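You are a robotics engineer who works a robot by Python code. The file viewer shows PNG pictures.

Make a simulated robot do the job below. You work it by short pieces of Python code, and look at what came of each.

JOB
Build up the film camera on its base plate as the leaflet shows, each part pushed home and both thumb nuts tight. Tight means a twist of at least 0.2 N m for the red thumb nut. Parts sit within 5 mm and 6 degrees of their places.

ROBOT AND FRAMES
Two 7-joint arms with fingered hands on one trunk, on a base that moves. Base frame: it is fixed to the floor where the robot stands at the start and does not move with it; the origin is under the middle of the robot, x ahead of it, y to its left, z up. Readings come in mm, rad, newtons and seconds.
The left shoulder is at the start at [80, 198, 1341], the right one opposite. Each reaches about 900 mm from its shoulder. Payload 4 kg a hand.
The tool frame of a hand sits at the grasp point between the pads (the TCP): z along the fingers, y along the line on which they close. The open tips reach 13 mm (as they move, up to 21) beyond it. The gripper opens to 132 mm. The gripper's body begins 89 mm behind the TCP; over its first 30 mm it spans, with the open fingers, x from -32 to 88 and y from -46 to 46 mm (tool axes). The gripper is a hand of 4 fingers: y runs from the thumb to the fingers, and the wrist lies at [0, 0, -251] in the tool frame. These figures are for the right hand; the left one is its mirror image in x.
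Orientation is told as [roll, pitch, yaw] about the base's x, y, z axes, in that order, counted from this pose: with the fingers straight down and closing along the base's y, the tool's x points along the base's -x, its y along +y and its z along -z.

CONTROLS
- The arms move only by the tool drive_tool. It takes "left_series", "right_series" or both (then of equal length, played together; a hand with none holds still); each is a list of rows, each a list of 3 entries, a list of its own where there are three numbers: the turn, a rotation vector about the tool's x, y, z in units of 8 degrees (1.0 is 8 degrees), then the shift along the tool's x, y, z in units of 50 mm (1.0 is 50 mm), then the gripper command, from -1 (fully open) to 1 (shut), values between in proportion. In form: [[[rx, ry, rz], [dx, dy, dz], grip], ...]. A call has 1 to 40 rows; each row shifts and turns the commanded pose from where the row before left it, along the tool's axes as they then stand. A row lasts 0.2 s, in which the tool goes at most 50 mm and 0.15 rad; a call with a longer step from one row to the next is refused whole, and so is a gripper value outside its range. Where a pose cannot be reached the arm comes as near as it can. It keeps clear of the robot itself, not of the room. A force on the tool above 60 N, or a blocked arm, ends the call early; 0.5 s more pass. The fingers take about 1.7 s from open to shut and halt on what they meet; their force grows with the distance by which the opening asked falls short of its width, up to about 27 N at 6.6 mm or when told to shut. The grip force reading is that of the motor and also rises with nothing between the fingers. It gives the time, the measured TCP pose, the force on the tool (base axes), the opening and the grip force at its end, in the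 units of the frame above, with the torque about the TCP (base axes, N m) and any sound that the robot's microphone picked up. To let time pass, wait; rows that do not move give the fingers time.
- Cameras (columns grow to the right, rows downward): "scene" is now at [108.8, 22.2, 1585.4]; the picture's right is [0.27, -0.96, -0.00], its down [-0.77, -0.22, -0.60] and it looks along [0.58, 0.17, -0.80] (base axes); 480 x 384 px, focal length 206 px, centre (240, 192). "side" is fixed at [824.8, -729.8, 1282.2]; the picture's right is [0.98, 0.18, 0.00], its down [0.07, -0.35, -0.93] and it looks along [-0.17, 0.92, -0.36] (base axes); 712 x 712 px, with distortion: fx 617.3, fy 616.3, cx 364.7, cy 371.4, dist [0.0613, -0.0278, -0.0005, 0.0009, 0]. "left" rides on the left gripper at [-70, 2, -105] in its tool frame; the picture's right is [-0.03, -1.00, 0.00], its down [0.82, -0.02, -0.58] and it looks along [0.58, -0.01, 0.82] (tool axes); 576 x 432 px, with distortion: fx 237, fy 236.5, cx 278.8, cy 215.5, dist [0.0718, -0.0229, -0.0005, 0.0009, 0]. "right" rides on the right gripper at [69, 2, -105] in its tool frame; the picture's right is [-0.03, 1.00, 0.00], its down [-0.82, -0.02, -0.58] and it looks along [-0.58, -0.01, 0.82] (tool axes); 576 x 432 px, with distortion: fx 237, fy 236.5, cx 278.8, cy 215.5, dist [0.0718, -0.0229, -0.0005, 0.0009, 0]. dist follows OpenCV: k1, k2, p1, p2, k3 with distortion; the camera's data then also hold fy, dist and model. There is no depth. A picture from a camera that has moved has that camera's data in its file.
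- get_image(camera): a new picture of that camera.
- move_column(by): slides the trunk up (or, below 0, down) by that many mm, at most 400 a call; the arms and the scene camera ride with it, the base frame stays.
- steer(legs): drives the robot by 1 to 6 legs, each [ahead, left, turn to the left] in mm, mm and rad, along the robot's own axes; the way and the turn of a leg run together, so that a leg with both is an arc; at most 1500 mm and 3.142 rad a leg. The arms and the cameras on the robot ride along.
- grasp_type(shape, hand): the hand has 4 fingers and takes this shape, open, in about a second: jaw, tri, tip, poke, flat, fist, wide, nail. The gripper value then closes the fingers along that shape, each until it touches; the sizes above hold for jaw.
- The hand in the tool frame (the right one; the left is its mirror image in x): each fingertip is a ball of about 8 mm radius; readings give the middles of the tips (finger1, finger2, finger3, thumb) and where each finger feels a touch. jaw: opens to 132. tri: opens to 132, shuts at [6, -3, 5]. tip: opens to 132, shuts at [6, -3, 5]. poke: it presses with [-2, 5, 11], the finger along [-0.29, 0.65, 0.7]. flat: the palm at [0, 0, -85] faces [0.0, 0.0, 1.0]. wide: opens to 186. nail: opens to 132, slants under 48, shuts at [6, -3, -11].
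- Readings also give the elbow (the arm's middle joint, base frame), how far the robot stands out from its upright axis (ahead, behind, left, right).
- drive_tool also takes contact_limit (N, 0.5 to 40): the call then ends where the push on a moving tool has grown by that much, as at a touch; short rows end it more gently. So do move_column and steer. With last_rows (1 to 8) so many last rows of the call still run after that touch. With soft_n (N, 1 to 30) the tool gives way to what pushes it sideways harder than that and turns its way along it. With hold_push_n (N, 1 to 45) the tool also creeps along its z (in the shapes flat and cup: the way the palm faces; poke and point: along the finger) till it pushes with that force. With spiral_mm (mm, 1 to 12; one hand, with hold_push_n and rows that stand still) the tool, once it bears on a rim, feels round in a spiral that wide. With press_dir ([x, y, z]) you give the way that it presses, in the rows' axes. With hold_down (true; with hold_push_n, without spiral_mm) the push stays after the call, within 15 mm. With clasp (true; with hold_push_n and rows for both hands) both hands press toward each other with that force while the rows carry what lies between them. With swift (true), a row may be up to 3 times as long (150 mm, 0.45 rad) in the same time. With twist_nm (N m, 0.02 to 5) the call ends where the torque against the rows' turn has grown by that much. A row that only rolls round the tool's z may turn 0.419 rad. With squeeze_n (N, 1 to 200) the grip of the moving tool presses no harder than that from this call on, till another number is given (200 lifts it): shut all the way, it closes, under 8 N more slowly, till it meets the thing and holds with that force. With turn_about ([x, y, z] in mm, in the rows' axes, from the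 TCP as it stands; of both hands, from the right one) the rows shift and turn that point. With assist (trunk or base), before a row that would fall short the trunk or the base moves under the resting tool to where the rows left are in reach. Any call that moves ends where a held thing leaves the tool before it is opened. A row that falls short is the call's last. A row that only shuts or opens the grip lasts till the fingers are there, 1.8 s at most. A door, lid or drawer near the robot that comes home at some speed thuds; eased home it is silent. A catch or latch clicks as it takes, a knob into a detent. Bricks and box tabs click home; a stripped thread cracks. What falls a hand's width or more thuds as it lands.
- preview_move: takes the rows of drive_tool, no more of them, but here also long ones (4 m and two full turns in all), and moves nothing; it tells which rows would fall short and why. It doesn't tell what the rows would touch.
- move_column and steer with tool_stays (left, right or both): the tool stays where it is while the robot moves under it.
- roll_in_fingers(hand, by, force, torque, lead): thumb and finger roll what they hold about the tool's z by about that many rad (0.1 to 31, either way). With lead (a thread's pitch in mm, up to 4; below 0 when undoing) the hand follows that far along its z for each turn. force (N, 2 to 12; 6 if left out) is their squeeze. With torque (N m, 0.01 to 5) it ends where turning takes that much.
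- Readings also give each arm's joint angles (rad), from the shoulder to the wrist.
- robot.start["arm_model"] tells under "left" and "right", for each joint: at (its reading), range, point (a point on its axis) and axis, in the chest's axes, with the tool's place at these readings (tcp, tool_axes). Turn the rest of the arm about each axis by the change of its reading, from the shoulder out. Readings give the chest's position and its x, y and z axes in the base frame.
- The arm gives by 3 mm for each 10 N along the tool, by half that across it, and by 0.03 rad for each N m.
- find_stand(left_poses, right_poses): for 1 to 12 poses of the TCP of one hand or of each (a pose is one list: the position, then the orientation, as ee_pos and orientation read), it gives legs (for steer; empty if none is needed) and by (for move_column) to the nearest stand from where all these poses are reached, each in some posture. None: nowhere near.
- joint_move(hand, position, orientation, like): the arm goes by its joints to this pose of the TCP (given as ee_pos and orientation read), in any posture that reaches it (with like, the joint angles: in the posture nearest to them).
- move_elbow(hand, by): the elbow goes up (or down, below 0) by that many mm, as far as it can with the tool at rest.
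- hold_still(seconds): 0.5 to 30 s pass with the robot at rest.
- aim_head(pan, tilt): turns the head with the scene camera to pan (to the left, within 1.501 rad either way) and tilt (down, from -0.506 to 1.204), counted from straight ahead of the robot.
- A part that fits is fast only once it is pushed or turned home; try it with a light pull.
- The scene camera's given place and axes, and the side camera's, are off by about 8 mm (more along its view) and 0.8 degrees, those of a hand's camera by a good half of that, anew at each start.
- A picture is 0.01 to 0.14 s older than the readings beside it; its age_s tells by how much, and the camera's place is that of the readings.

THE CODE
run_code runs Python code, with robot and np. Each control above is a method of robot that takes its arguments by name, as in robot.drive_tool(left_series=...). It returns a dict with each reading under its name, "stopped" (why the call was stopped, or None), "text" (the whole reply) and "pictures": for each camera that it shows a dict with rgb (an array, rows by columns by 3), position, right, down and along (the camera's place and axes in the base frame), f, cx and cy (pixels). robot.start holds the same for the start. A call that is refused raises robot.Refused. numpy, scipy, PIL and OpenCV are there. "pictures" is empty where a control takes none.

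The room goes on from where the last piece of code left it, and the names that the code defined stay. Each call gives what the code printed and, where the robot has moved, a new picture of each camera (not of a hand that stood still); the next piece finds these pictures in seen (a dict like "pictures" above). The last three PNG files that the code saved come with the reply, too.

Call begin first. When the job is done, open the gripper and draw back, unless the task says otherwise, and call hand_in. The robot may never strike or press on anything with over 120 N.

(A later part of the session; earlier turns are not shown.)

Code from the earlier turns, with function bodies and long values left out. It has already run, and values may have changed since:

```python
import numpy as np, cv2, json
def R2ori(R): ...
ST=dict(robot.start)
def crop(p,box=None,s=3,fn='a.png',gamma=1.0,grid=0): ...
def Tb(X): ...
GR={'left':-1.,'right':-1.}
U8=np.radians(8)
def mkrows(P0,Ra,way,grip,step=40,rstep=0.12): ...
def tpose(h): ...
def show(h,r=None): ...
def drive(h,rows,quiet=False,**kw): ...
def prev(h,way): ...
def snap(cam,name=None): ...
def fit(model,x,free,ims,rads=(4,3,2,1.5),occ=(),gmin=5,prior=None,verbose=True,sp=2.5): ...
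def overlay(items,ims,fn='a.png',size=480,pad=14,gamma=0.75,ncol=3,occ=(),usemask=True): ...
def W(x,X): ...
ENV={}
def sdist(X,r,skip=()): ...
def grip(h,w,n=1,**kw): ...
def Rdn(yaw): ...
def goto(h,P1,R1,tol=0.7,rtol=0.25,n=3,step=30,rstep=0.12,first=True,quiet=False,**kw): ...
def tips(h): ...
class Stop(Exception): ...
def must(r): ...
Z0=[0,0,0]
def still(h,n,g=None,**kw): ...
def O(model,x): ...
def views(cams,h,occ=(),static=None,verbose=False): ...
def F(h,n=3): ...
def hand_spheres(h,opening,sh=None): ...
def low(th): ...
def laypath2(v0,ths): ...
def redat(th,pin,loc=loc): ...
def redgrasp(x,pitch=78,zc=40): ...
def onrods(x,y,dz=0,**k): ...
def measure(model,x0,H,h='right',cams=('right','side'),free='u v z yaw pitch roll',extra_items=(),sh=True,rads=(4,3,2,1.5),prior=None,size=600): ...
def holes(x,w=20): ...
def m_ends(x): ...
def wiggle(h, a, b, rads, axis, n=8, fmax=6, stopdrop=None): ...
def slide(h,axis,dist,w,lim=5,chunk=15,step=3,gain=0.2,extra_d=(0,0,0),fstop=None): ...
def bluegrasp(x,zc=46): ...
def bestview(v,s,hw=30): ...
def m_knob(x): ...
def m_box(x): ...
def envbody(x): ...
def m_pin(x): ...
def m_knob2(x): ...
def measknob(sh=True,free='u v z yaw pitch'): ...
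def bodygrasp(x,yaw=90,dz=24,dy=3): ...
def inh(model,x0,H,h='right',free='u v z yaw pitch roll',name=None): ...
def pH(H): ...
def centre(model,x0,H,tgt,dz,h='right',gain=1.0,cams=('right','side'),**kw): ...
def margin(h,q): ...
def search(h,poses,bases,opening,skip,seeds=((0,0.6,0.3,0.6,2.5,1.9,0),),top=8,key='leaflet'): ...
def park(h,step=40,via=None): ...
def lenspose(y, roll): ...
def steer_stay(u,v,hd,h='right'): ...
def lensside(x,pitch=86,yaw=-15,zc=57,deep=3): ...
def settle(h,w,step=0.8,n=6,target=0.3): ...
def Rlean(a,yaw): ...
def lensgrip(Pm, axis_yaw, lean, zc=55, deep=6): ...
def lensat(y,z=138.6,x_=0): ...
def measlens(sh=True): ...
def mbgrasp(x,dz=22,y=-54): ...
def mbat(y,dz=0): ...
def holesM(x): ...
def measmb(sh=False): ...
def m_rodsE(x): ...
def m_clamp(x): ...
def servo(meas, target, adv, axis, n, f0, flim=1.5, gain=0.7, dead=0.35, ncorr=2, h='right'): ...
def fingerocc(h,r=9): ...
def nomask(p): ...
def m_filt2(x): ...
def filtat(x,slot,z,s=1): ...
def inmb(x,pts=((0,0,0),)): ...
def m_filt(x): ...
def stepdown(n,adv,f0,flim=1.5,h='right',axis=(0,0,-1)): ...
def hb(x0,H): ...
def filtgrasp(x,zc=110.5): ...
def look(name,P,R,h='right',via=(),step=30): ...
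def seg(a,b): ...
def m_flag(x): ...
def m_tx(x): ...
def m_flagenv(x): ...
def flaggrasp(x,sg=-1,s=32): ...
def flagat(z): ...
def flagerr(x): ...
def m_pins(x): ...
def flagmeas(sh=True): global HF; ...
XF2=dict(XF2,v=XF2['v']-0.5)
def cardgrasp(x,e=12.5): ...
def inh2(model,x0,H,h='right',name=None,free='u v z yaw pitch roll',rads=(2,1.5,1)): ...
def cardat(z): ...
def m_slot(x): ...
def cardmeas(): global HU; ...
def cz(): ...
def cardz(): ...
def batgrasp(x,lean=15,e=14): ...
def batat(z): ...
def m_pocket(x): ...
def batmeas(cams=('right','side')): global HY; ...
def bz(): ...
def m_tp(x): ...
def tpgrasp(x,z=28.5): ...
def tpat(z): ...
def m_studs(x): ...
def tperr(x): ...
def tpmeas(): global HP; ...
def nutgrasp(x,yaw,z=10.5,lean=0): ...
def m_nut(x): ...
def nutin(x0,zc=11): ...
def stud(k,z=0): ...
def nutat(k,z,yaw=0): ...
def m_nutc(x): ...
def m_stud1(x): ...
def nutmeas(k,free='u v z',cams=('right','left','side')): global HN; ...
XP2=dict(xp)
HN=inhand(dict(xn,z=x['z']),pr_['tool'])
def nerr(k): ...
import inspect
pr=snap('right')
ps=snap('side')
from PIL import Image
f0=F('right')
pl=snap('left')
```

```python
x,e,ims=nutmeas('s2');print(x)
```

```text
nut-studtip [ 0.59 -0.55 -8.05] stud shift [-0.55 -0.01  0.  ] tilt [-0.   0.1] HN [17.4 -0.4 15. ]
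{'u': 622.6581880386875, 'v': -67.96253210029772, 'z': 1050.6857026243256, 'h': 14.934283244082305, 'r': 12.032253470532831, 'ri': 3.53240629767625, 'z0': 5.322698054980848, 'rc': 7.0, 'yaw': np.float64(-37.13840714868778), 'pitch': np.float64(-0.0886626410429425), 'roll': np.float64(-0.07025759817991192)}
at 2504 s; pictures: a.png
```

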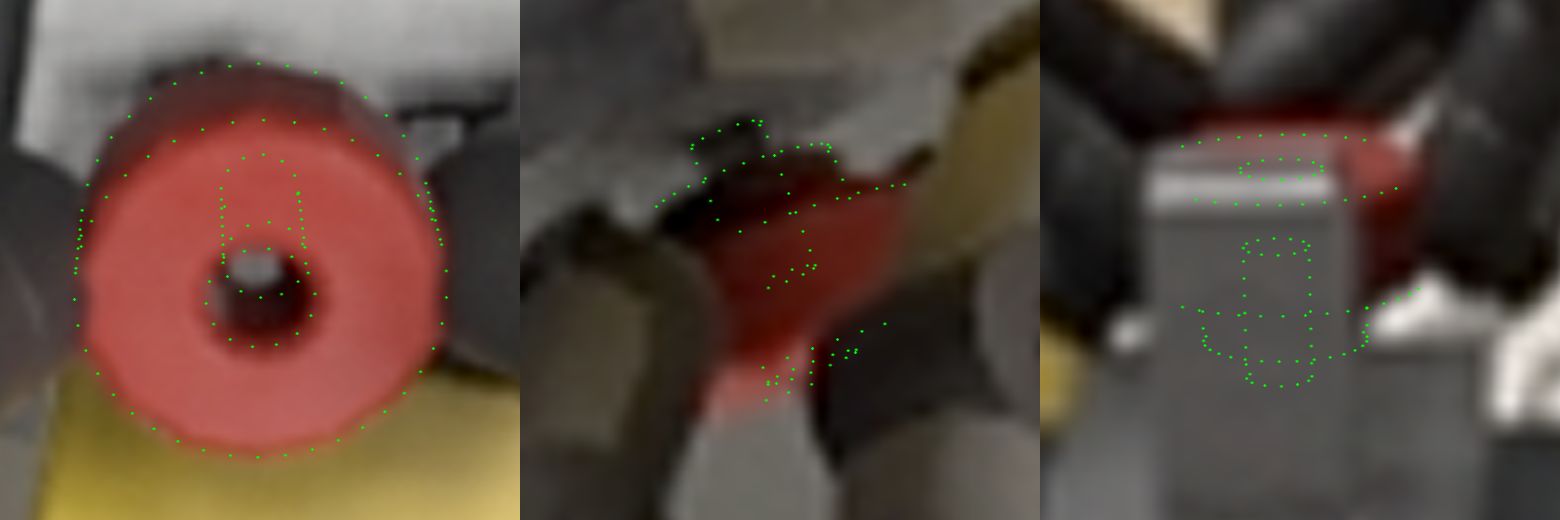

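```python
def nutclr(k,yaw,op,sx=18,z=12):
    R=Rdn(yaw);P=stud(k,8+z)-R@[sx,0,5];S=hand_spheres('right',op,'jaw');X=P+S[:,:3]@R.T
    sv=ENV['topplate'];ENV['topplate']=sv[1:]
    d=sdist(X,S[:,3],skip=('body','battery'));ENV['topplate']=sv
    return {n:round(float(v[0]),1) for n,v in d.items() if v[0]<25}
for y in range(-10,190,15): print(y,nutclr('s2',y,24),nutclr('s2',y,36))
def turn(deg,sx,twist=0.15,sq=None,push=None,step=0.15,g=1.):
    n=int(np.ceil(abs(np.radians(deg))/step));a=np.radians(deg)/n
    kw=dict(turn_about=[float(sx[0]),float(sx[1]),0.])
    if twist: kw['twist_nm']=twist
    if sq: kw['squeeze_n']=sq
    if push: kw['hold_push_n']=push
    return drive('right',[[[0,0,a/U8],Z0,g]]*n,**kw)
```

```text
-10 {'topplate': -4.7} {'topplate': -7.1}
5 {'topplate': -4.4} {'topplate': -7.1}
20 {'topplate': 0.8} {'topplate': 0.3}
35 {'topplate': 9.3} {'topplate': 9.5}
50 {'topplate': 17.6} {'topplate': 18.0}
65 {'topplate': 24.5} {}
80 {'card': 24.6} {'card': 22.9}
95 {'card': 18.0} {'card': 14.9}
110 {'card': 13.8, 'topplate': 22.2} {'card': 9.9, 'topplate': 22.6}
125 {'card': 14.3, 'topplate': 14.9} {'card': 10.5, 'topplate': 15.2}
140 {'card': 14.7, 'topplate': 6.1} {'card': 11.0, 'topplate': 6.2}
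155 {'card': 4.5, 'topplate': -1.9} {'card': 0.5, 'topplate': -3.2}
170 {'card': -0.6, 'topplate': -4.7} {'card': -2.9, 'topplate': -7.1}
185 {'card': 3.9, 'topplate': -4.4} {'card': 4.9, 'topplate': -7.1}
at 2504 s; pictures: none, as the robot has not moved
```

```python
prev('right',[(stud('s2',8+14)-Rdn(y)@[17.4,-0.4,5],Rdn(y)) for y in (65,32,85,138)])
r=turn(64,HN[0],twist=0.15,push=2.5);print(r['text'][:600]);tips('right');print(nerr('s2'))
```

```text
every row is in reach
right fingertips at the last pose, as now bent (base frame): [[609.0, 91.0, 1059.0], [582.0, 117.0, 1060.0], [587.0, 127.0, 1059.0], [625.0, 121.0, 1059.0]]
right T-pos [ 637.03  -58.05 1065.2 ] ori [ 0.29  0.23 33.92] F [ 1.87 -0.01  1.  ] M [0.   0.05 0.06] open 13.1 gf 7.0 q [-0.17  0.81  0.41  0.61  2.3   2.3   0.3 ] 
t: 2506.4
left_ee_pos: [494.8, 153.0, 1078.9]
left_orientation: [-0.503, 0.732, 2.351]
left_force: [-0.5, -0.1, 0.5]
left_wrist_torque: [0.0, 0.0, 0.02]
left_opening: 131.7
left_grasp_force: 0.1
left_shape: jaw
left_fingertips: [[-17.7, 74.2, 5.7], [18.3, 74.3, 4.4], [17.5, -74.2, 5.1], [-18.8, -73.8, 4.8]]
left_joint angles: [-0.489, -0.124, 0.393, 1.906, 2.594, 1.567, 0.709]
left_elbow: [37.4, 230.4, 1101.0]
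right_ee_pos: [628.5, 119.0, 1065.2]
right_orientation: [0.005, 0.004, 0.87]
right_force: [1.8, 0.5, 1.0]
right_wrist_torque: [-0.01, 0.05, 0.06]
right_opening: 13.1
right_grasp_force: 7
tips [[18.2, 16.9, 5.4], [-17.5, 5.2, 4.3], [-18.4, -4.5, 5.3], [18.4, -17.7, 5.4]] touch [[18.4, 11.6, 5.7], None, None, [19.4, -12.4, 4.9]]
[ 0.1 -0.3 -8.8]
at 2506 s; pictures: scene, right, side
```

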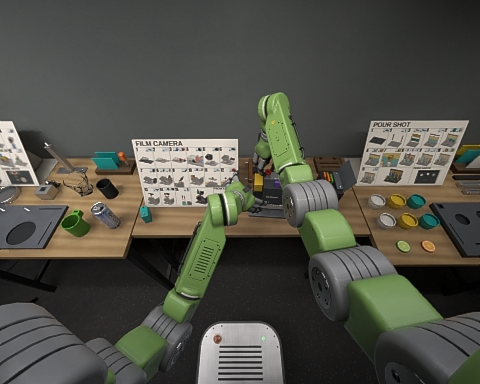

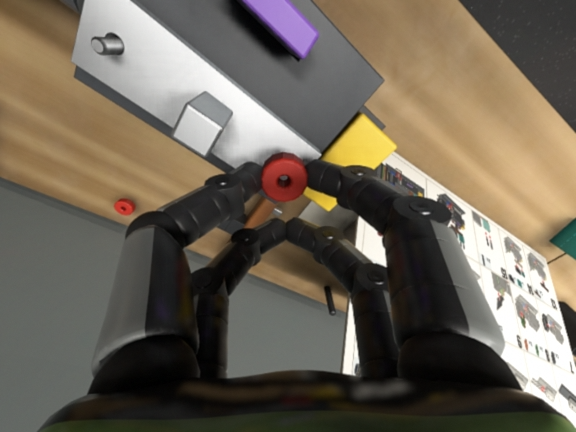

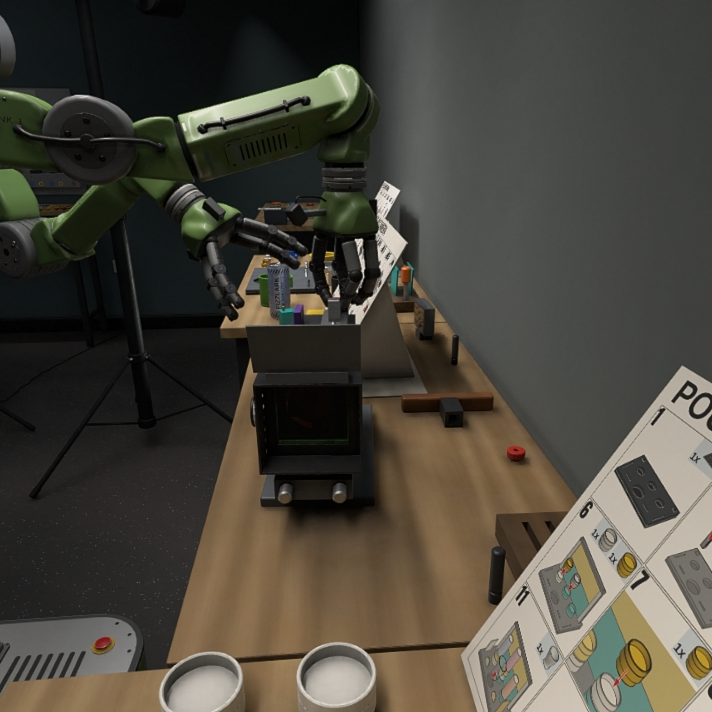

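```python
AX={'s2':stud('s2')[:2]+np.array([0.1,-0.4]),'s1':stud('s1')[:2].copy()}
def nutpose(k,yaw,zt,sx=18.):
    R=Rdn(yaw);return np.r_[AX[k],zt]-R@[sx,-0.3,5],R
def back(k,y1,zt,sx=18.,op=36):
    must(grip('right',op,2,quiet=True))
    y0=np.degrees(R2ori(tpose('right')[1]))[2];n=int(np.ceil(abs(y1-y0)/8))
    if abs(y1-y0)>180: raise Stop('yaw')
    way=[nutpose(k,y,zt,sx) for y in np.linspace(y0,y1,n+1)[1:]]
    must(drive('right',mkrows(*tpose('right'),way,GR['right'],step=20,rstep=0.145),quiet=True))
    goto('right',*way[-1],first=False,tol=0.6,rtol=0.4,quiet=True);still('right',2,quiet=True)
def nutlook(k,z0,cams=('right','left','side'),ov=True):
    xg=dict(nutat(k,z0),u=AX[k][0],v=AX[k][1])
    ims,oc=views(list(cams),'right',occ=[O(m_nutc,xg)]);nomask(ims[0])
    x=fit(m_nutc,xg,'u v z',ims,occ=oc[:1]+[O(m_tp,XP2),O(m_flagenv,XF2)],rads=(2,1.5,1),prior=dict(u=1,v=1,z=2),verbose=False)
    P,R=ims[0]['tool'];print('nut',W(x,[0,0,0]).round(1),'over plate %.1f'%(x['z']-stud(k,8)[2]),'in tool',(R.T@(W(x,[0,0,0])-P)).round(1))
    if ov: overlay([(m_nutc,x)],ims,size=520,pad=8,occ=oc[:1])
    return x
back('s2',136,1060.);show('right');x=nutlook('s2',3.5)
```

```text
right T-pos [ 609.07  -56.52 1065.6 ] ori [  0.11   0.17 135.45] F [-0.84  0.34  0.1 ] M [ 0.01 -0.   -0.02] open 35.7 gf 0.0 q [-0.18  0.58  0.81  0.42  2.32  2.27 -1.43] 
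nut [ 623.   -68.1 1050.5] over plate 3.8 in tool [18.  -1.3 14.9]
at 2515 s; pictures: scene, right, side, a.png
```

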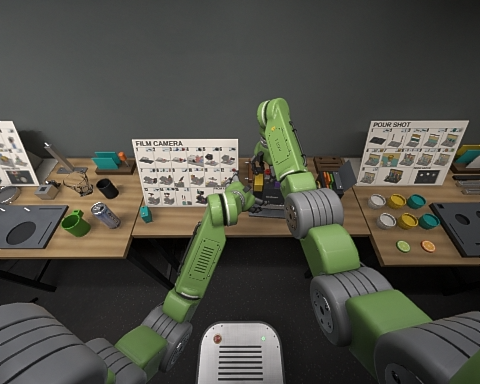

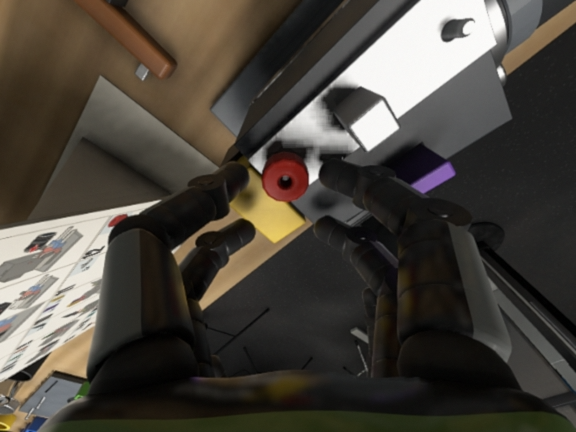

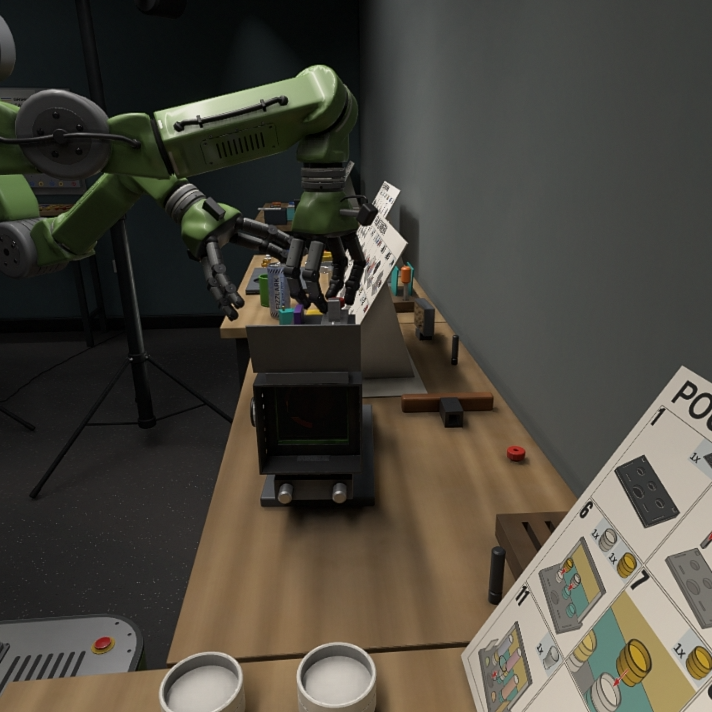

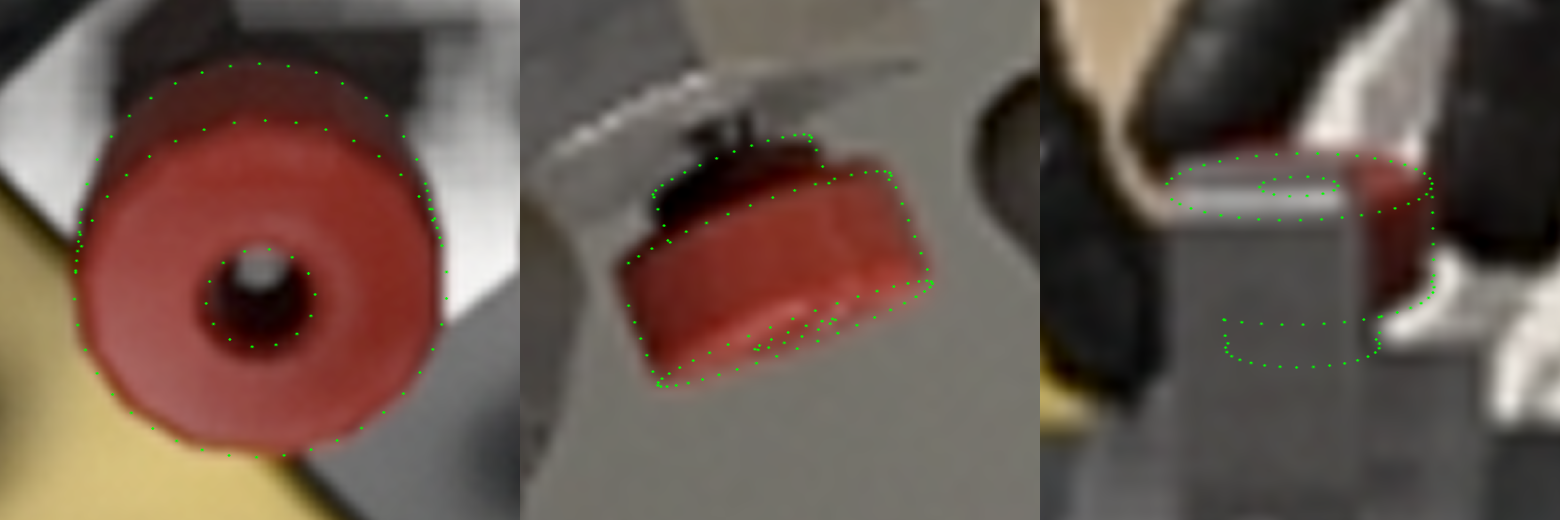

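```python
AX['s2']=np.array([622.7,-68.1])
def Mz(h='right',sx=18.):
    P,R=tpose(h);r_=R@[sx,0,5];f=Tb(ST[h+'_force']);return (Tb(ST[h+'_wrist_torque'])-np.cross(r_/1000,f))[2]
def stroke(k,deg=102,sx=18.,sq=9,twist=0.15,push=2.0,step=0.15):
    must(grip('right',None,2,squeeze_n=sq,quiet=True));t=np.array(ST['right_fingertips'])
    y0=np.degrees(R2ori(tpose('right')[1]))[2]
    r=turn(deg,[sx,-0.3],twist=twist,push=push,step=step)
    y1=np.degrees(R2ori(tpose('right')[1]))[2];print('  turned %.0f Mz %.3f'%(y0-y1,Mz(sx=sx)),'tips',np.array(ST['right_fingertips'])[[0,3] if sx>0 else [1,2]].tolist())
    return r
z=3.8
for i in range(3):
    r=stroke('s2')
    if r['stopped']: break
    back('s2',136,1060.);x=nutlook('s2',z);z=x['z']-stud('s2',8)[2]
```

```text
right T-pos [ 637.63  -58.12 1063.3 ] ori [-0.11 -0.23 33.63] F [-1.29 -0.88  1.6 ] M [-0.04  0.02  0.06] open 13.3 gf 8.8 q [-0.17  0.81  0.37  0.65  2.3   2.3   0.31] 
  turned 102 Mz 0.060 tips [[17.9, 17.1, 4.1], [17.9, -16.9, 5.1]]
nut [ 623.1  -68.1 1050.2] over plate 3.5 in tool [17.9 -0.8 14.8]
right T-pos [ 637.21  -58.52 1064.3 ] ori [-0.34  0.11 33.8 ] F [-1.77 -0.01  2.9 ] M [0.01 0.04 0.01] open 13.0 gf 8.4 q [-0.17  0.82  0.35  0.66  2.29  2.31  0.3 ] 
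  turned 102 Mz 0.028 tips [[18.2, 16.4, 4.8], [16.9, -17.4, 4.9]]
nut [ 623.1  -68.  1049.9] over plate 3.2 in tool [18.2 -0.3 15.3]
right T-pos [ 637.45  -58.38 1062.1 ] ori [-0.17 -0.29 33.4 ] F [-2.97 -1.65  1.  ] M [-0.03  0.03  0.05] open 12.2 gf 9.1 q [-0.17  0.82  0.33  0.68  2.29  2.32  0.3 ] 
  turned 103 Mz 0.055 tips [[18.3, 18.8, 4.1], [17.9, -17.4, 5.2]]
nut [ 623.1  -68.1 1049.7] over plate 2.9 in tool [17.8 -1.  15.4]
at 2551 s; pictures: scene, side, a.png
```

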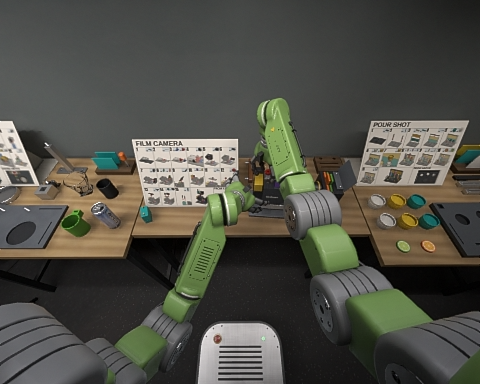

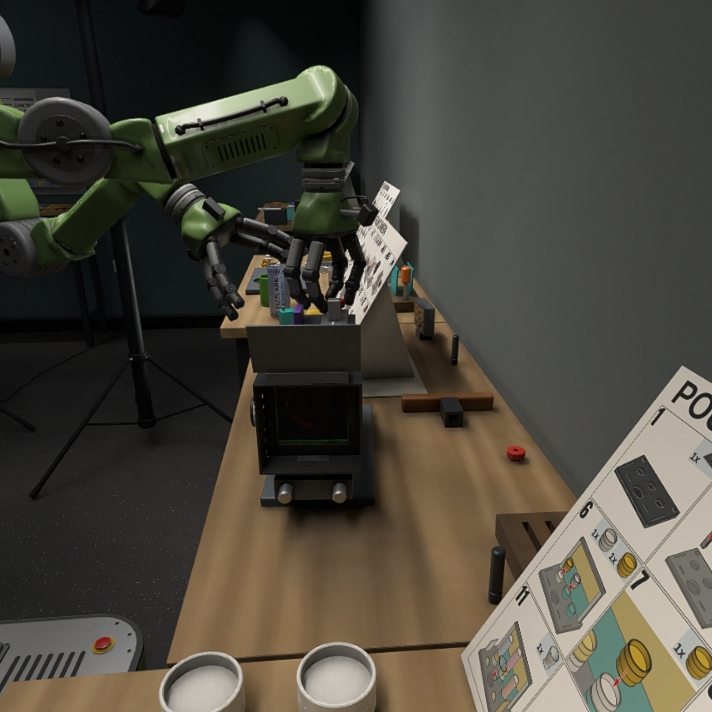

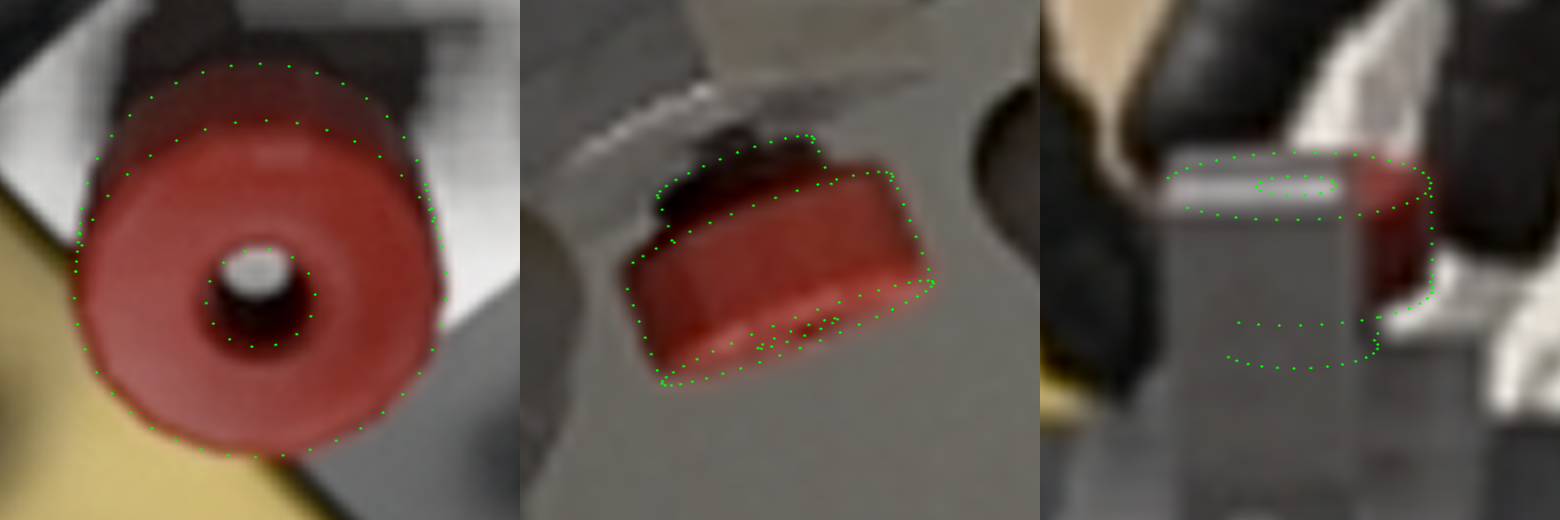

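```python
for i in range(7):
    r=stroke('s2',push=None,sq=10)
    if r['stopped']: break
    back('s2',136,1059.3);x=nutlook('s2',z,ov=(i==6));z=x['z']-stud('s2',8)[2]
```

```text
right T-pos [ 637.85  -58.81 1066.2 ] ori [-0.46  0.34 33.75] F [ 0.1  -0.76 -0.1 ] M [0.02 0.   0.02] open 11.4 gf 9.7 q [-0.17  0.83  0.32  0.69  2.27  2.34  0.28] 
  turned 102 Mz 0.008 tips [[18.2, 17.1, 5.5], [17.8, -16.5, 5.5]]
nut [ 622.9  -68.2 1049.5] over plate 2.7 in tool [17.  -1.8 14.4]
right T-pos [ 637.36  -57.62 1065.1 ] ori [ 0.23  0.17 33.86] F [-2.86 -1.26  0.9 ] M [ 0.   -0.03 -0.02] open 12.4 gf 7.5 q [-0.17  0.85  0.29  0.71  2.28  2.34  0.28] 
  turned 102 Mz -0.010 tips [[17.9, 18.2, 4.5], [18.5, -17.2, 5.0]]
nut [ 622.9  -67.8 1049. ] over plate 2.3 in tool [17.8 -0.5 15.5]
right T-pos [ 635.96  -59.62 1064.4 ] ori [ 0.11  0.06 33.92] F [ 0.15  0.16 -0.4 ] M [-0.01 -0.04  0.04] open 12.2 gf 10.4 q [-0.17  0.84  0.29  0.72  2.27  2.34  0.28] 
  turned 102 Mz 0.041 tips [[18.3, 17.9, 4.9], [18.2, -16.9, 5.4]]
nut [ 622.5  -67.8 1048.8] over plate 2.1 in tool [18.4 -0.8 16. ]
right T-pos [ 637.8   -58.27 1065.9 ] ori [ 0.11  0.11 33.92] F [-2.46 -3.87  0.1 ] M [-0.01 -0.03  0.02] open 10.8 gf 9.9 q [-0.17  0.85  0.27  0.72  2.28  2.33  0.28] 
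  turned 102 Mz -0.013 tips [[18.0, 16.6, 5.0], [17.4, -17.1, 4.2]]
nut [ 622.6  -67.8 1048.5] over plate 1.8 in tool [18.5 -0.2 15.7]
right T-pos [ 637.66  -58.02 1063.7 ] ori [ 0.52  0.   34.09] F [ 0.41 -0.01 -0.1 ] M [ 0.03 -0.04  0.04] open 11.8 gf 9.9 q [-0.16  0.84  0.27  0.73  2.27  2.35  0.27] 
  turned 102 Mz 0.036 tips [[17.8, 16.9, 5.7], [17.9, -17.0, 4.2]]
nut [ 622.7  -67.8 1048.2] over plate 1.4 in tool [17.3 -0.6 16.3]
right T-pos [ 637.99  -58.32 1065.2 ] ori [-0.06  0.23 33.92] F [-0.34 -0.11  1.2 ] M [ 0.01 -0.03 -0.01] open 12.9 gf 4.3 q [-0.17  0.85  0.26  0.73  2.27  2.35  0.27] 
  turned 102 Mz -0.008 tips [[17.9, 18.4, 5.2], [19.0, -17.9, 4.3]]
nut [ 622.6  -67.8 1048.1] over plate 1.3 in tool [17.8  0.1 15.1]
right T-pos [ 637.89  -59.02 1063.4 ] ori [ 0.   -0.23 33.69] F [-3.09 -0.99  0.4 ] M [0.03 0.   0.  ] open 11.8 gf 9.4 q [-0.17  0.84  0.26  0.74  2.27  2.34  0.28] 
  turned 102 Mz 0.016 tips [[17.9, 17.9, 4.6], [18.5, -15.3, 4.4]]
nut [ 622.6  -67.9 1047.9] over plate 1.2 in tool [18.   0.1 16.4]
at 2637 s; pictures: scene, side, a.png
```

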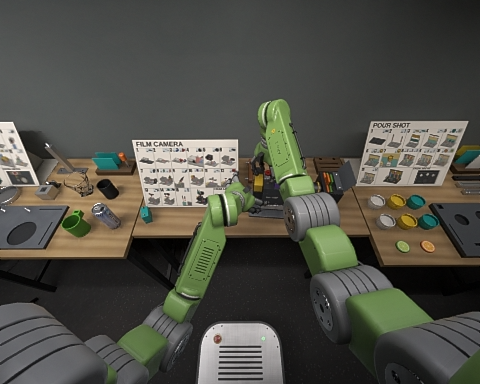

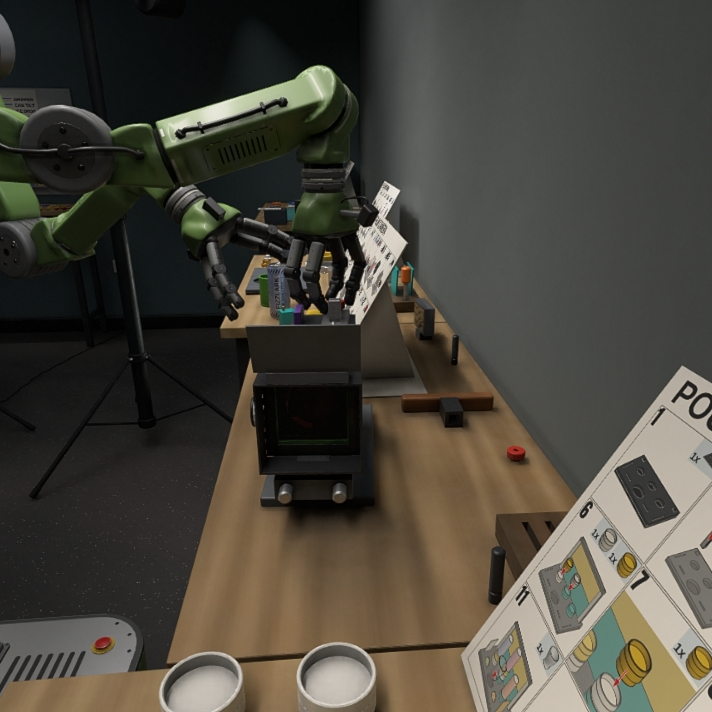

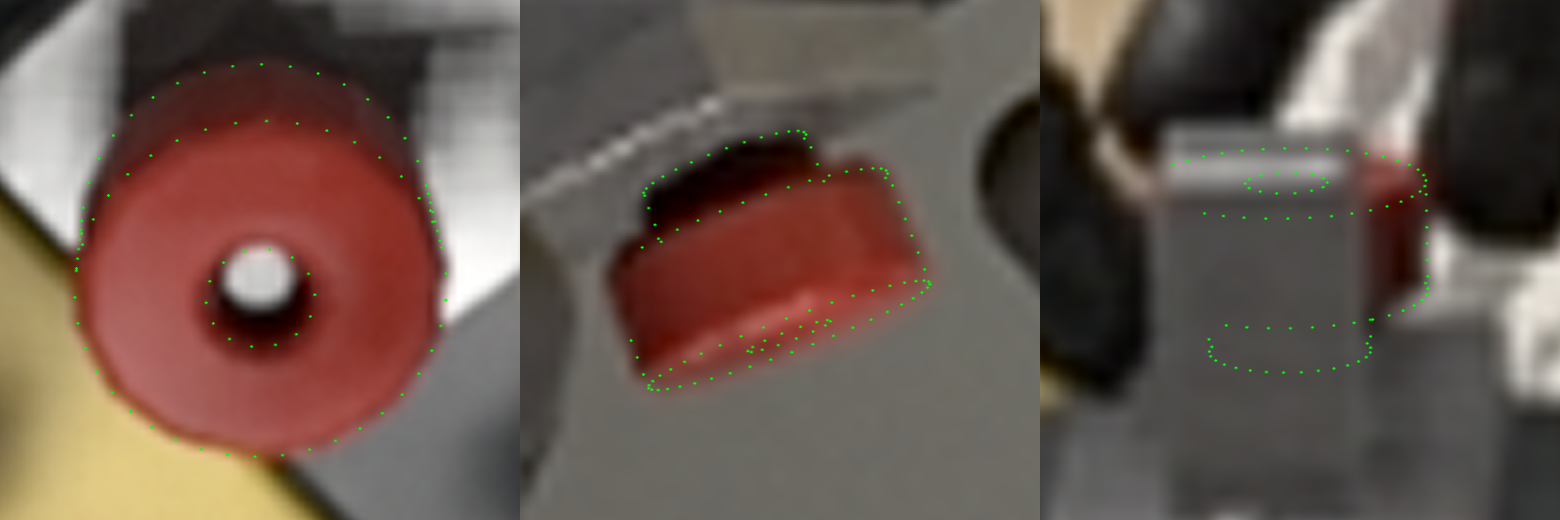

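```python
for i in range(5):
    r=stroke('s2',push=None,sq=15,twist=0.12,step=0.12)
    if r['stopped']: break
    back('s2',136,1058.8);x=nutlook('s2',z,ov=False);z=x['z']-stud('s2',8)[2]
print([l for l in r['text'].split('\n') if not l.startswith(('left','right','chest','robot'))])
```

```text
right T-pos [ 638.15  -57.75 1065.6 ] ori [ 0.06 -0.29 33.98] F [ 0.34  0.11 -0.1 ] M [ 0.   -0.02  0.01] open 13.5 gf 7.0 q [-0.16  0.85  0.26  0.74  2.28  2.34  0.27] 
  turned 102 Mz 0.008 tips [[18.0, 18.5, 4.9], [17.8, -17.1, 4.8]]
nut [ 622.5  -67.9 1047.8] over plate 1.1 in tool [18.3  0.6 16.5]
right T-pos [ 637.52  -59.23 1063.4 ] ori [-0.06 -0.11 34.09] F [ 1.22 -3.36  0.2 ] M [-0.02 -0.01  0.1 ] open 11.5 gf 15.5 q [-0.17  0.85  0.26  0.75  2.27  2.34  0.27] 
  turned 102 Mz 0.038 tips [[18.1, 17.2, 4.5], [18.2, -16.1, 4.5]]
nut [ 622.6  -67.9 1047.4] over plate 0.7 in tool [17.2 -1.3 16.3]
right T-pos [ 638.55  -58.17 1064.1 ] ori [ 0.11 -0.11 34.26] F [-1.19 -0.91 -0.5 ] M [0.01 0.03 0.  ] open 12.1 gf 6.7 q [-0.17  0.85  0.25  0.75  2.27  2.34  0.27] 
  turned 102 Mz -0.001 tips [[17.2, 17.4, 5.7], [19.6, -17.0, 4.6]]
nut [ 622.5  -67.8 1047.3] over plate 0.6 in tool [17.5  0.5 16.5]
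right T-pos [ 637.88  -58.71 1064.7 ] ori [ 0.23  0.17 33.46] F [-1.99 -2.97  3.1 ] M [-0.06  0.05  0.06] open 11.2 gf 15.6 q [-0.17  0.86  0.24  0.73  2.27  2.34  0.28] 
  turned 102 Mz 0.035 tips [[18.3, 17.5, 3.9], [19.8, -15.3, 5.6]]
nut [ 622.5  -67.6 1046.9] over plate 0.2 in tool [18.8  0.4 18.4]
right T-pos [ 637.25  -58.01 1063.5 ] ori [-0.17  0.17 33.92] F [ 0.92 -2.24  1.  ] M [-0.02  0.01  0.09] open 12.1 gf 14.9 q [-0.17  0.86  0.24  0.74  2.27  2.34  0.28] 
  turned 102 Mz 0.047 tips [[18.4, 17.5, 4.0], [17.9, -15.7, 5.3]]
nut [ 622.4  -67.7 1046.6] over plate -0.2 in tool [16.4 -0.7 16.3]
['t: 2694.6', 'trunk travel left (down, up): [-832.0, 8.0]', 'stands out: [733.0, 275.0, 288.0, 278.0]', 'head pan, tilt: [0.0, 0.949]', 'stops so far: 2']
at 2703 s; pictures: scene, side
```

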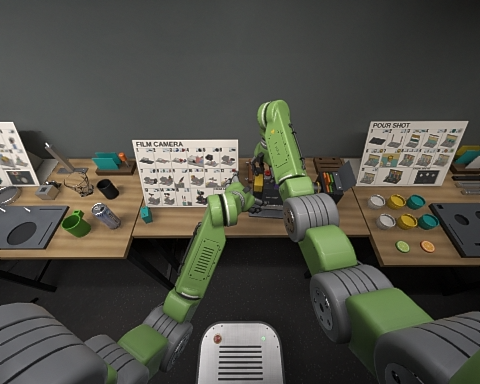

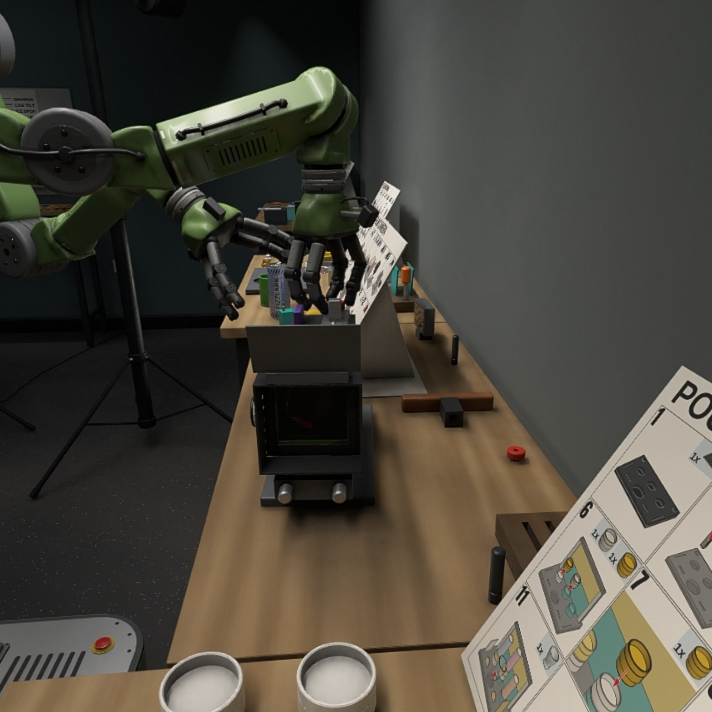

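```python
for i in range(3):
    r=stroke('s2',push=None,sq=18,twist=0.13,step=0.08)
    if r['stopped'] or Mz()>0.1: break
    back('s2',136,1058.3);x=nutlook('s2',z,ov=True);z=x['z']-stud('s2',8)[2]
print([l for l in r['text'].split('\n') if not l.startswith(('left','right','chest','robot'))])
```

```text
right T-pos [ 632.25  -52.94 1063.6 ] ori [ 0.11  0.   64.11] F [ 0.36 -2.39  0.3 ] M [0.01 0.02 0.09] open 10.3 gf 17.9 q [-0.18  0.8   0.33  0.72  2.27  2.35 -0.24] STOP: stopped in row 17 (right hand): the torque grew by the amount asked; the commanded pose is now the measured one
  turned 72 Mz 0.065 tips [[18.4, 17.7, 3.7], [19.0, -15.6, 3.8]]
['t: 2708.5', 'trunk travel left (down, up): [-832.0, 8.0]', 'stands out: [725.0, 275.0, 289.0, 277.0]', 'head pan, tilt: [0.0, 0.949]', 'stops so far: 2', 'stopped in row 17 (right hand): the torque grew by the amount asked; the commanded pose is now the measured one']
at 2708 s; pictures: scene, right, side
```

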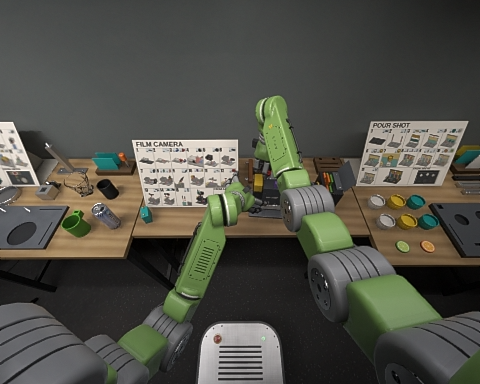

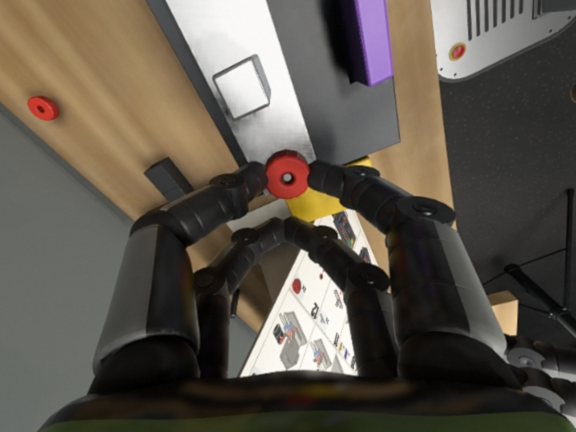

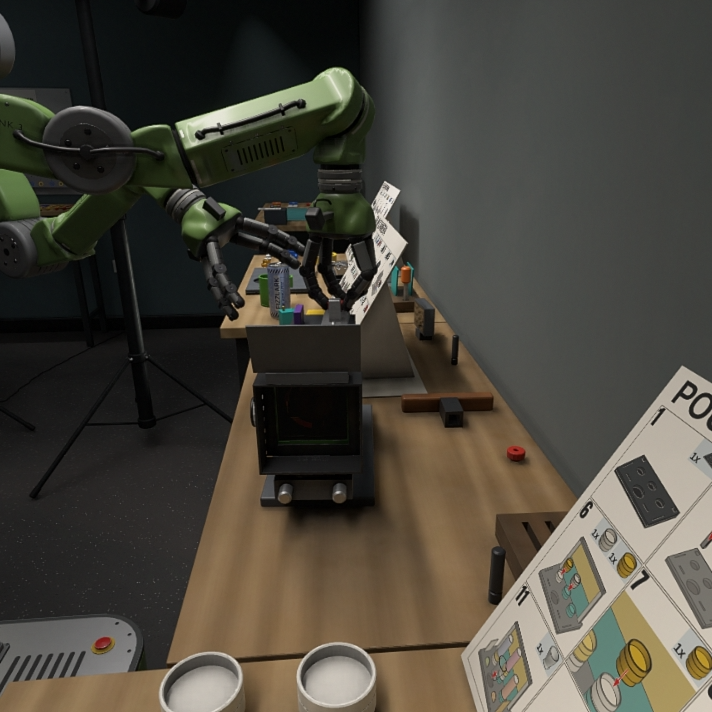

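```python
def Mzm(sx=18.,n=4):
    v=[];fs=[]
    for i in range(n):
        still('right',2,quiet=True);v.append(Mz(sx=sx));fs.append(Tb(ST['right_force']))
    return np.mean(v),np.mean(fs,0)
back('s2',130,1058.0);m0,fz=Mzm();print('baseline',m0,fz)
must(grip('right',None,2,squeeze_n=25,quiet=True));print(Mzm());tips('right')
def creep(n,deg,sx=18.,lim=0.3):
    for i in range(n):
        r=turn_q(deg,sx);m,f_=Mzm(sx,3);t=np.array(ST['right_fingertips'])[[0,3] if sx>0 else [1,2]]
        print('yaw %.1f Mz %.3f'%(np.degrees(R2ori(tpose('right')[1]))[2],m-m0),'F',f_.round(1),'gf',ST['right_grasp_force'],t.tolist(),r['stopped'] or '',ST.pop('heard',''))
        if m-m0>lim or r['stopped']: break
def turn_q(deg,sx):
    n=int(np.ceil(abs(deg)/3));a=np.radians(deg)/n
    return drive('right',[[[0,0,a/U8],Z0,1.]]*n,turn_about=[sx,-0.3,0.],quiet=True)
ST.pop('heard',None);creep(8,5,lim=0.27)
```

```text
baseline 0.0053360390534233845 [ 0.29 -0.16 -0.5 ]
(np.float64(-0.08002427381437455), array([-1.35,  1.63, -2.17]))
tips [[17.9, 17.7, 3.9], [-18.2, 4.0, 4.4], [-18.6, -5.5, 4.5], [19.1, -16.8, 3.9]] touch [[19.5, 12.4, 4.1], None, None, [18.1, -12.7, 4.6]]
yaw 125.0 Mz -0.072 F [ 0.3 -0.1 -2. ] gf 25.1 [[17.9, 17.7, 3.9], [18.6, -16.3, 3.6]]  
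yaw 120.4 Mz 0.025 F [-0.4  0.6 -1.5] gf 24.4 [[18.0, 16.0, 3.8], [18.6, -16.3, 3.6]]  
yaw 115.5 Mz 0.062 F [ 0.2  0.3 -1.2] gf 25.2 [[18.0, 16.0, 3.8], [18.6, -16.3, 3.6]]  
yaw 110.2 Mz 0.136 F [-1.8  0.3 -0.8] gf 25.2 [[18.0, 16.0, 3.8], [19.2, -17.4, 3.6]]  
yaw 105.5 Mz 0.156 F [ 0.6 -0.2 -0.2] gf 24.7 [[18.0, 16.0, 3.8], [19.2, -17.4, 3.6]]  
yaw 100.2 Mz 0.151 F [ 1.1  0.4 -1. ] gf 25.4 [[18.0, 16.0, 3.8], [19.2, -17.4, 3.6]]  
yaw 95.5 Mz 0.157 F [-1.1  0.2  0.5] gf 25.4 [[18.0, 16.0, 3.8], [19.2, -17.4, 3.6]]  
yaw 90.3 Mz 0.183 F [ 1.2  0.  -0.2] gf 25.2 [[18.0, 16.0, 3.8], [19.2, -17.4, 3.6]]
at 2751 s; pictures: scene, right, side
```

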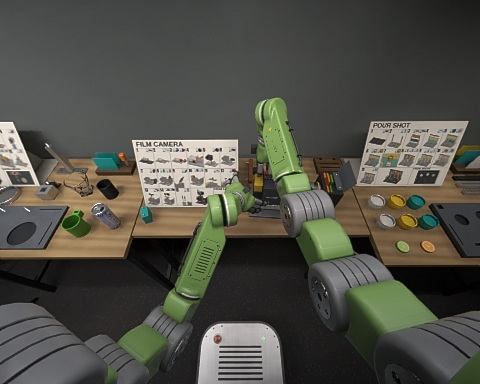

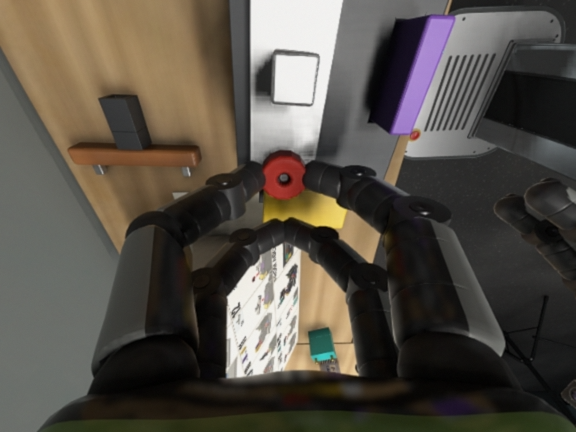

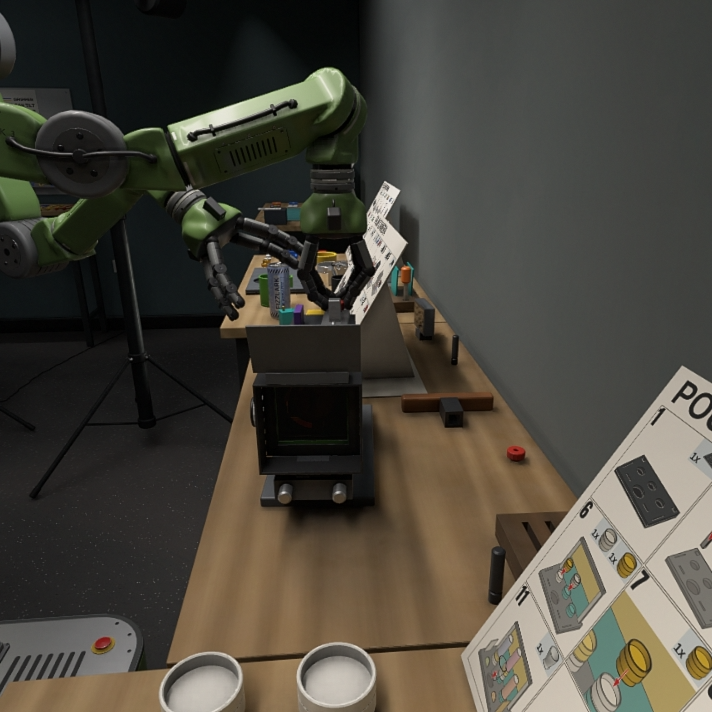

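```python
creep(9,6,lim=0.28)
```

```text
yaw 84.2 Mz 0.150 F [ 0.7 -0.   0.4] gf 25.3 [[18.0, 16.0, 3.8], [19.2, -16.5, 4.0]]  
yaw 78.6 Mz 0.191 F [ 2.2 -0.7  0.9] gf 25.2 [[18.0, 16.0, 3.8], [18.7, -16.6, 4.0]]  
yaw 72.5 Mz 0.194 F [ 2.1 -1.   0.5] gf 25.1 [[18.0, 16.0, 3.8], [18.4, -17.0, 4.0]]  
yaw 66.8 Mz 0.185 F [ 1.7 -0.2  0.1] gf 25.7 [[18.0, 16.0, 3.8], [18.3, -16.2, 4.0]]  
yaw 60.6 Mz 0.256 F [ 1.   0.  -0.2] gf 25.0 [[18.0, 16.0, 3.8], [18.3, -16.2, 4.0]]  
yaw 54.3 Mz 0.236 F [ 1.5 -0.9 -0.1] gf 25.1 [[18.0, 16.0, 3.8], [18.7, -18.0, 4.0]]  
yaw 48.5 Mz 0.281 F [ 1.5 -1.1  0.1] gf 24.9 [[18.0, 16.0, 3.8], [17.4, -16.5, 4.0]]
at 2777 s; pictures: scene, right, side
```

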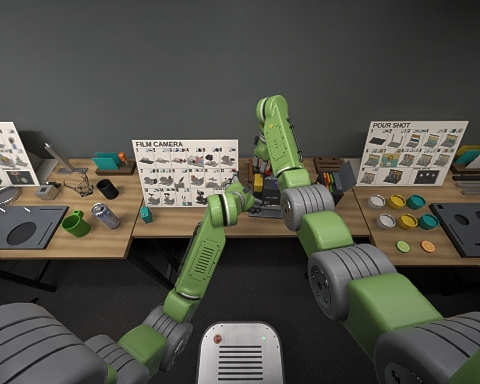

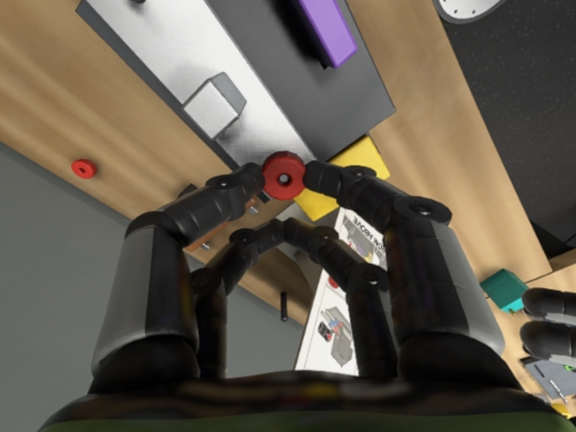

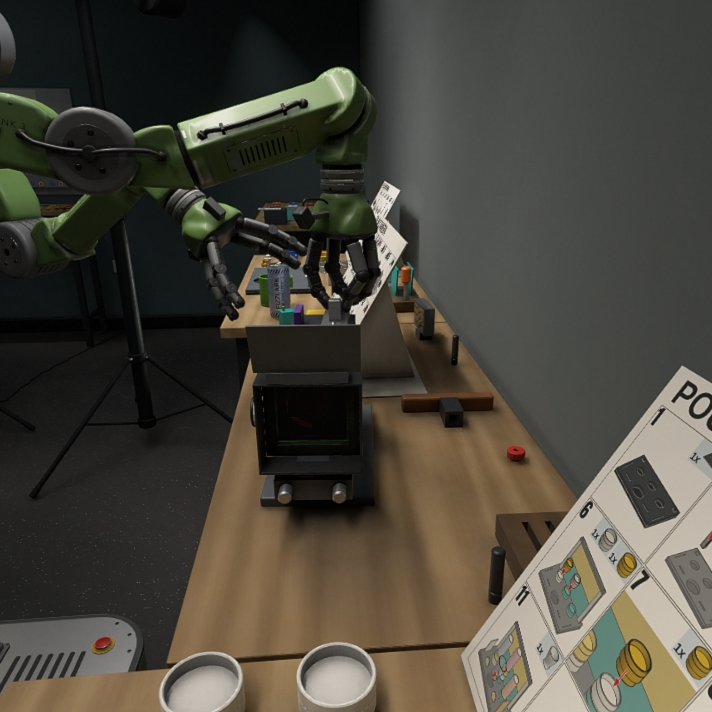

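```python
print(Mzm(n=8));creep(2,6.5,lim=0.32);print(Mzm(n=8));print(ST.get('heard'))
```

```text
(np.float64(0.259205283750386), array([ 1.63, -0.22,  0.06]))
yaw 42.3 Mz 0.313 F [2.4 0.6 0.1] gf 24.6 [[18.0, 16.0, 3.8], [18.4, -16.5, 4.4]]  
yaw 35.5 Mz 0.306 F [ 2.  -1.2  0.6] gf 25.3 [[18.0, 16.0, 3.8], [18.4, -16.5, 4.4]]  
(np.float64(0.25057474467727675), array([ 1.09, -1.31,  0.31]))
None
at 2799 s; pictures: scene, right, side
```

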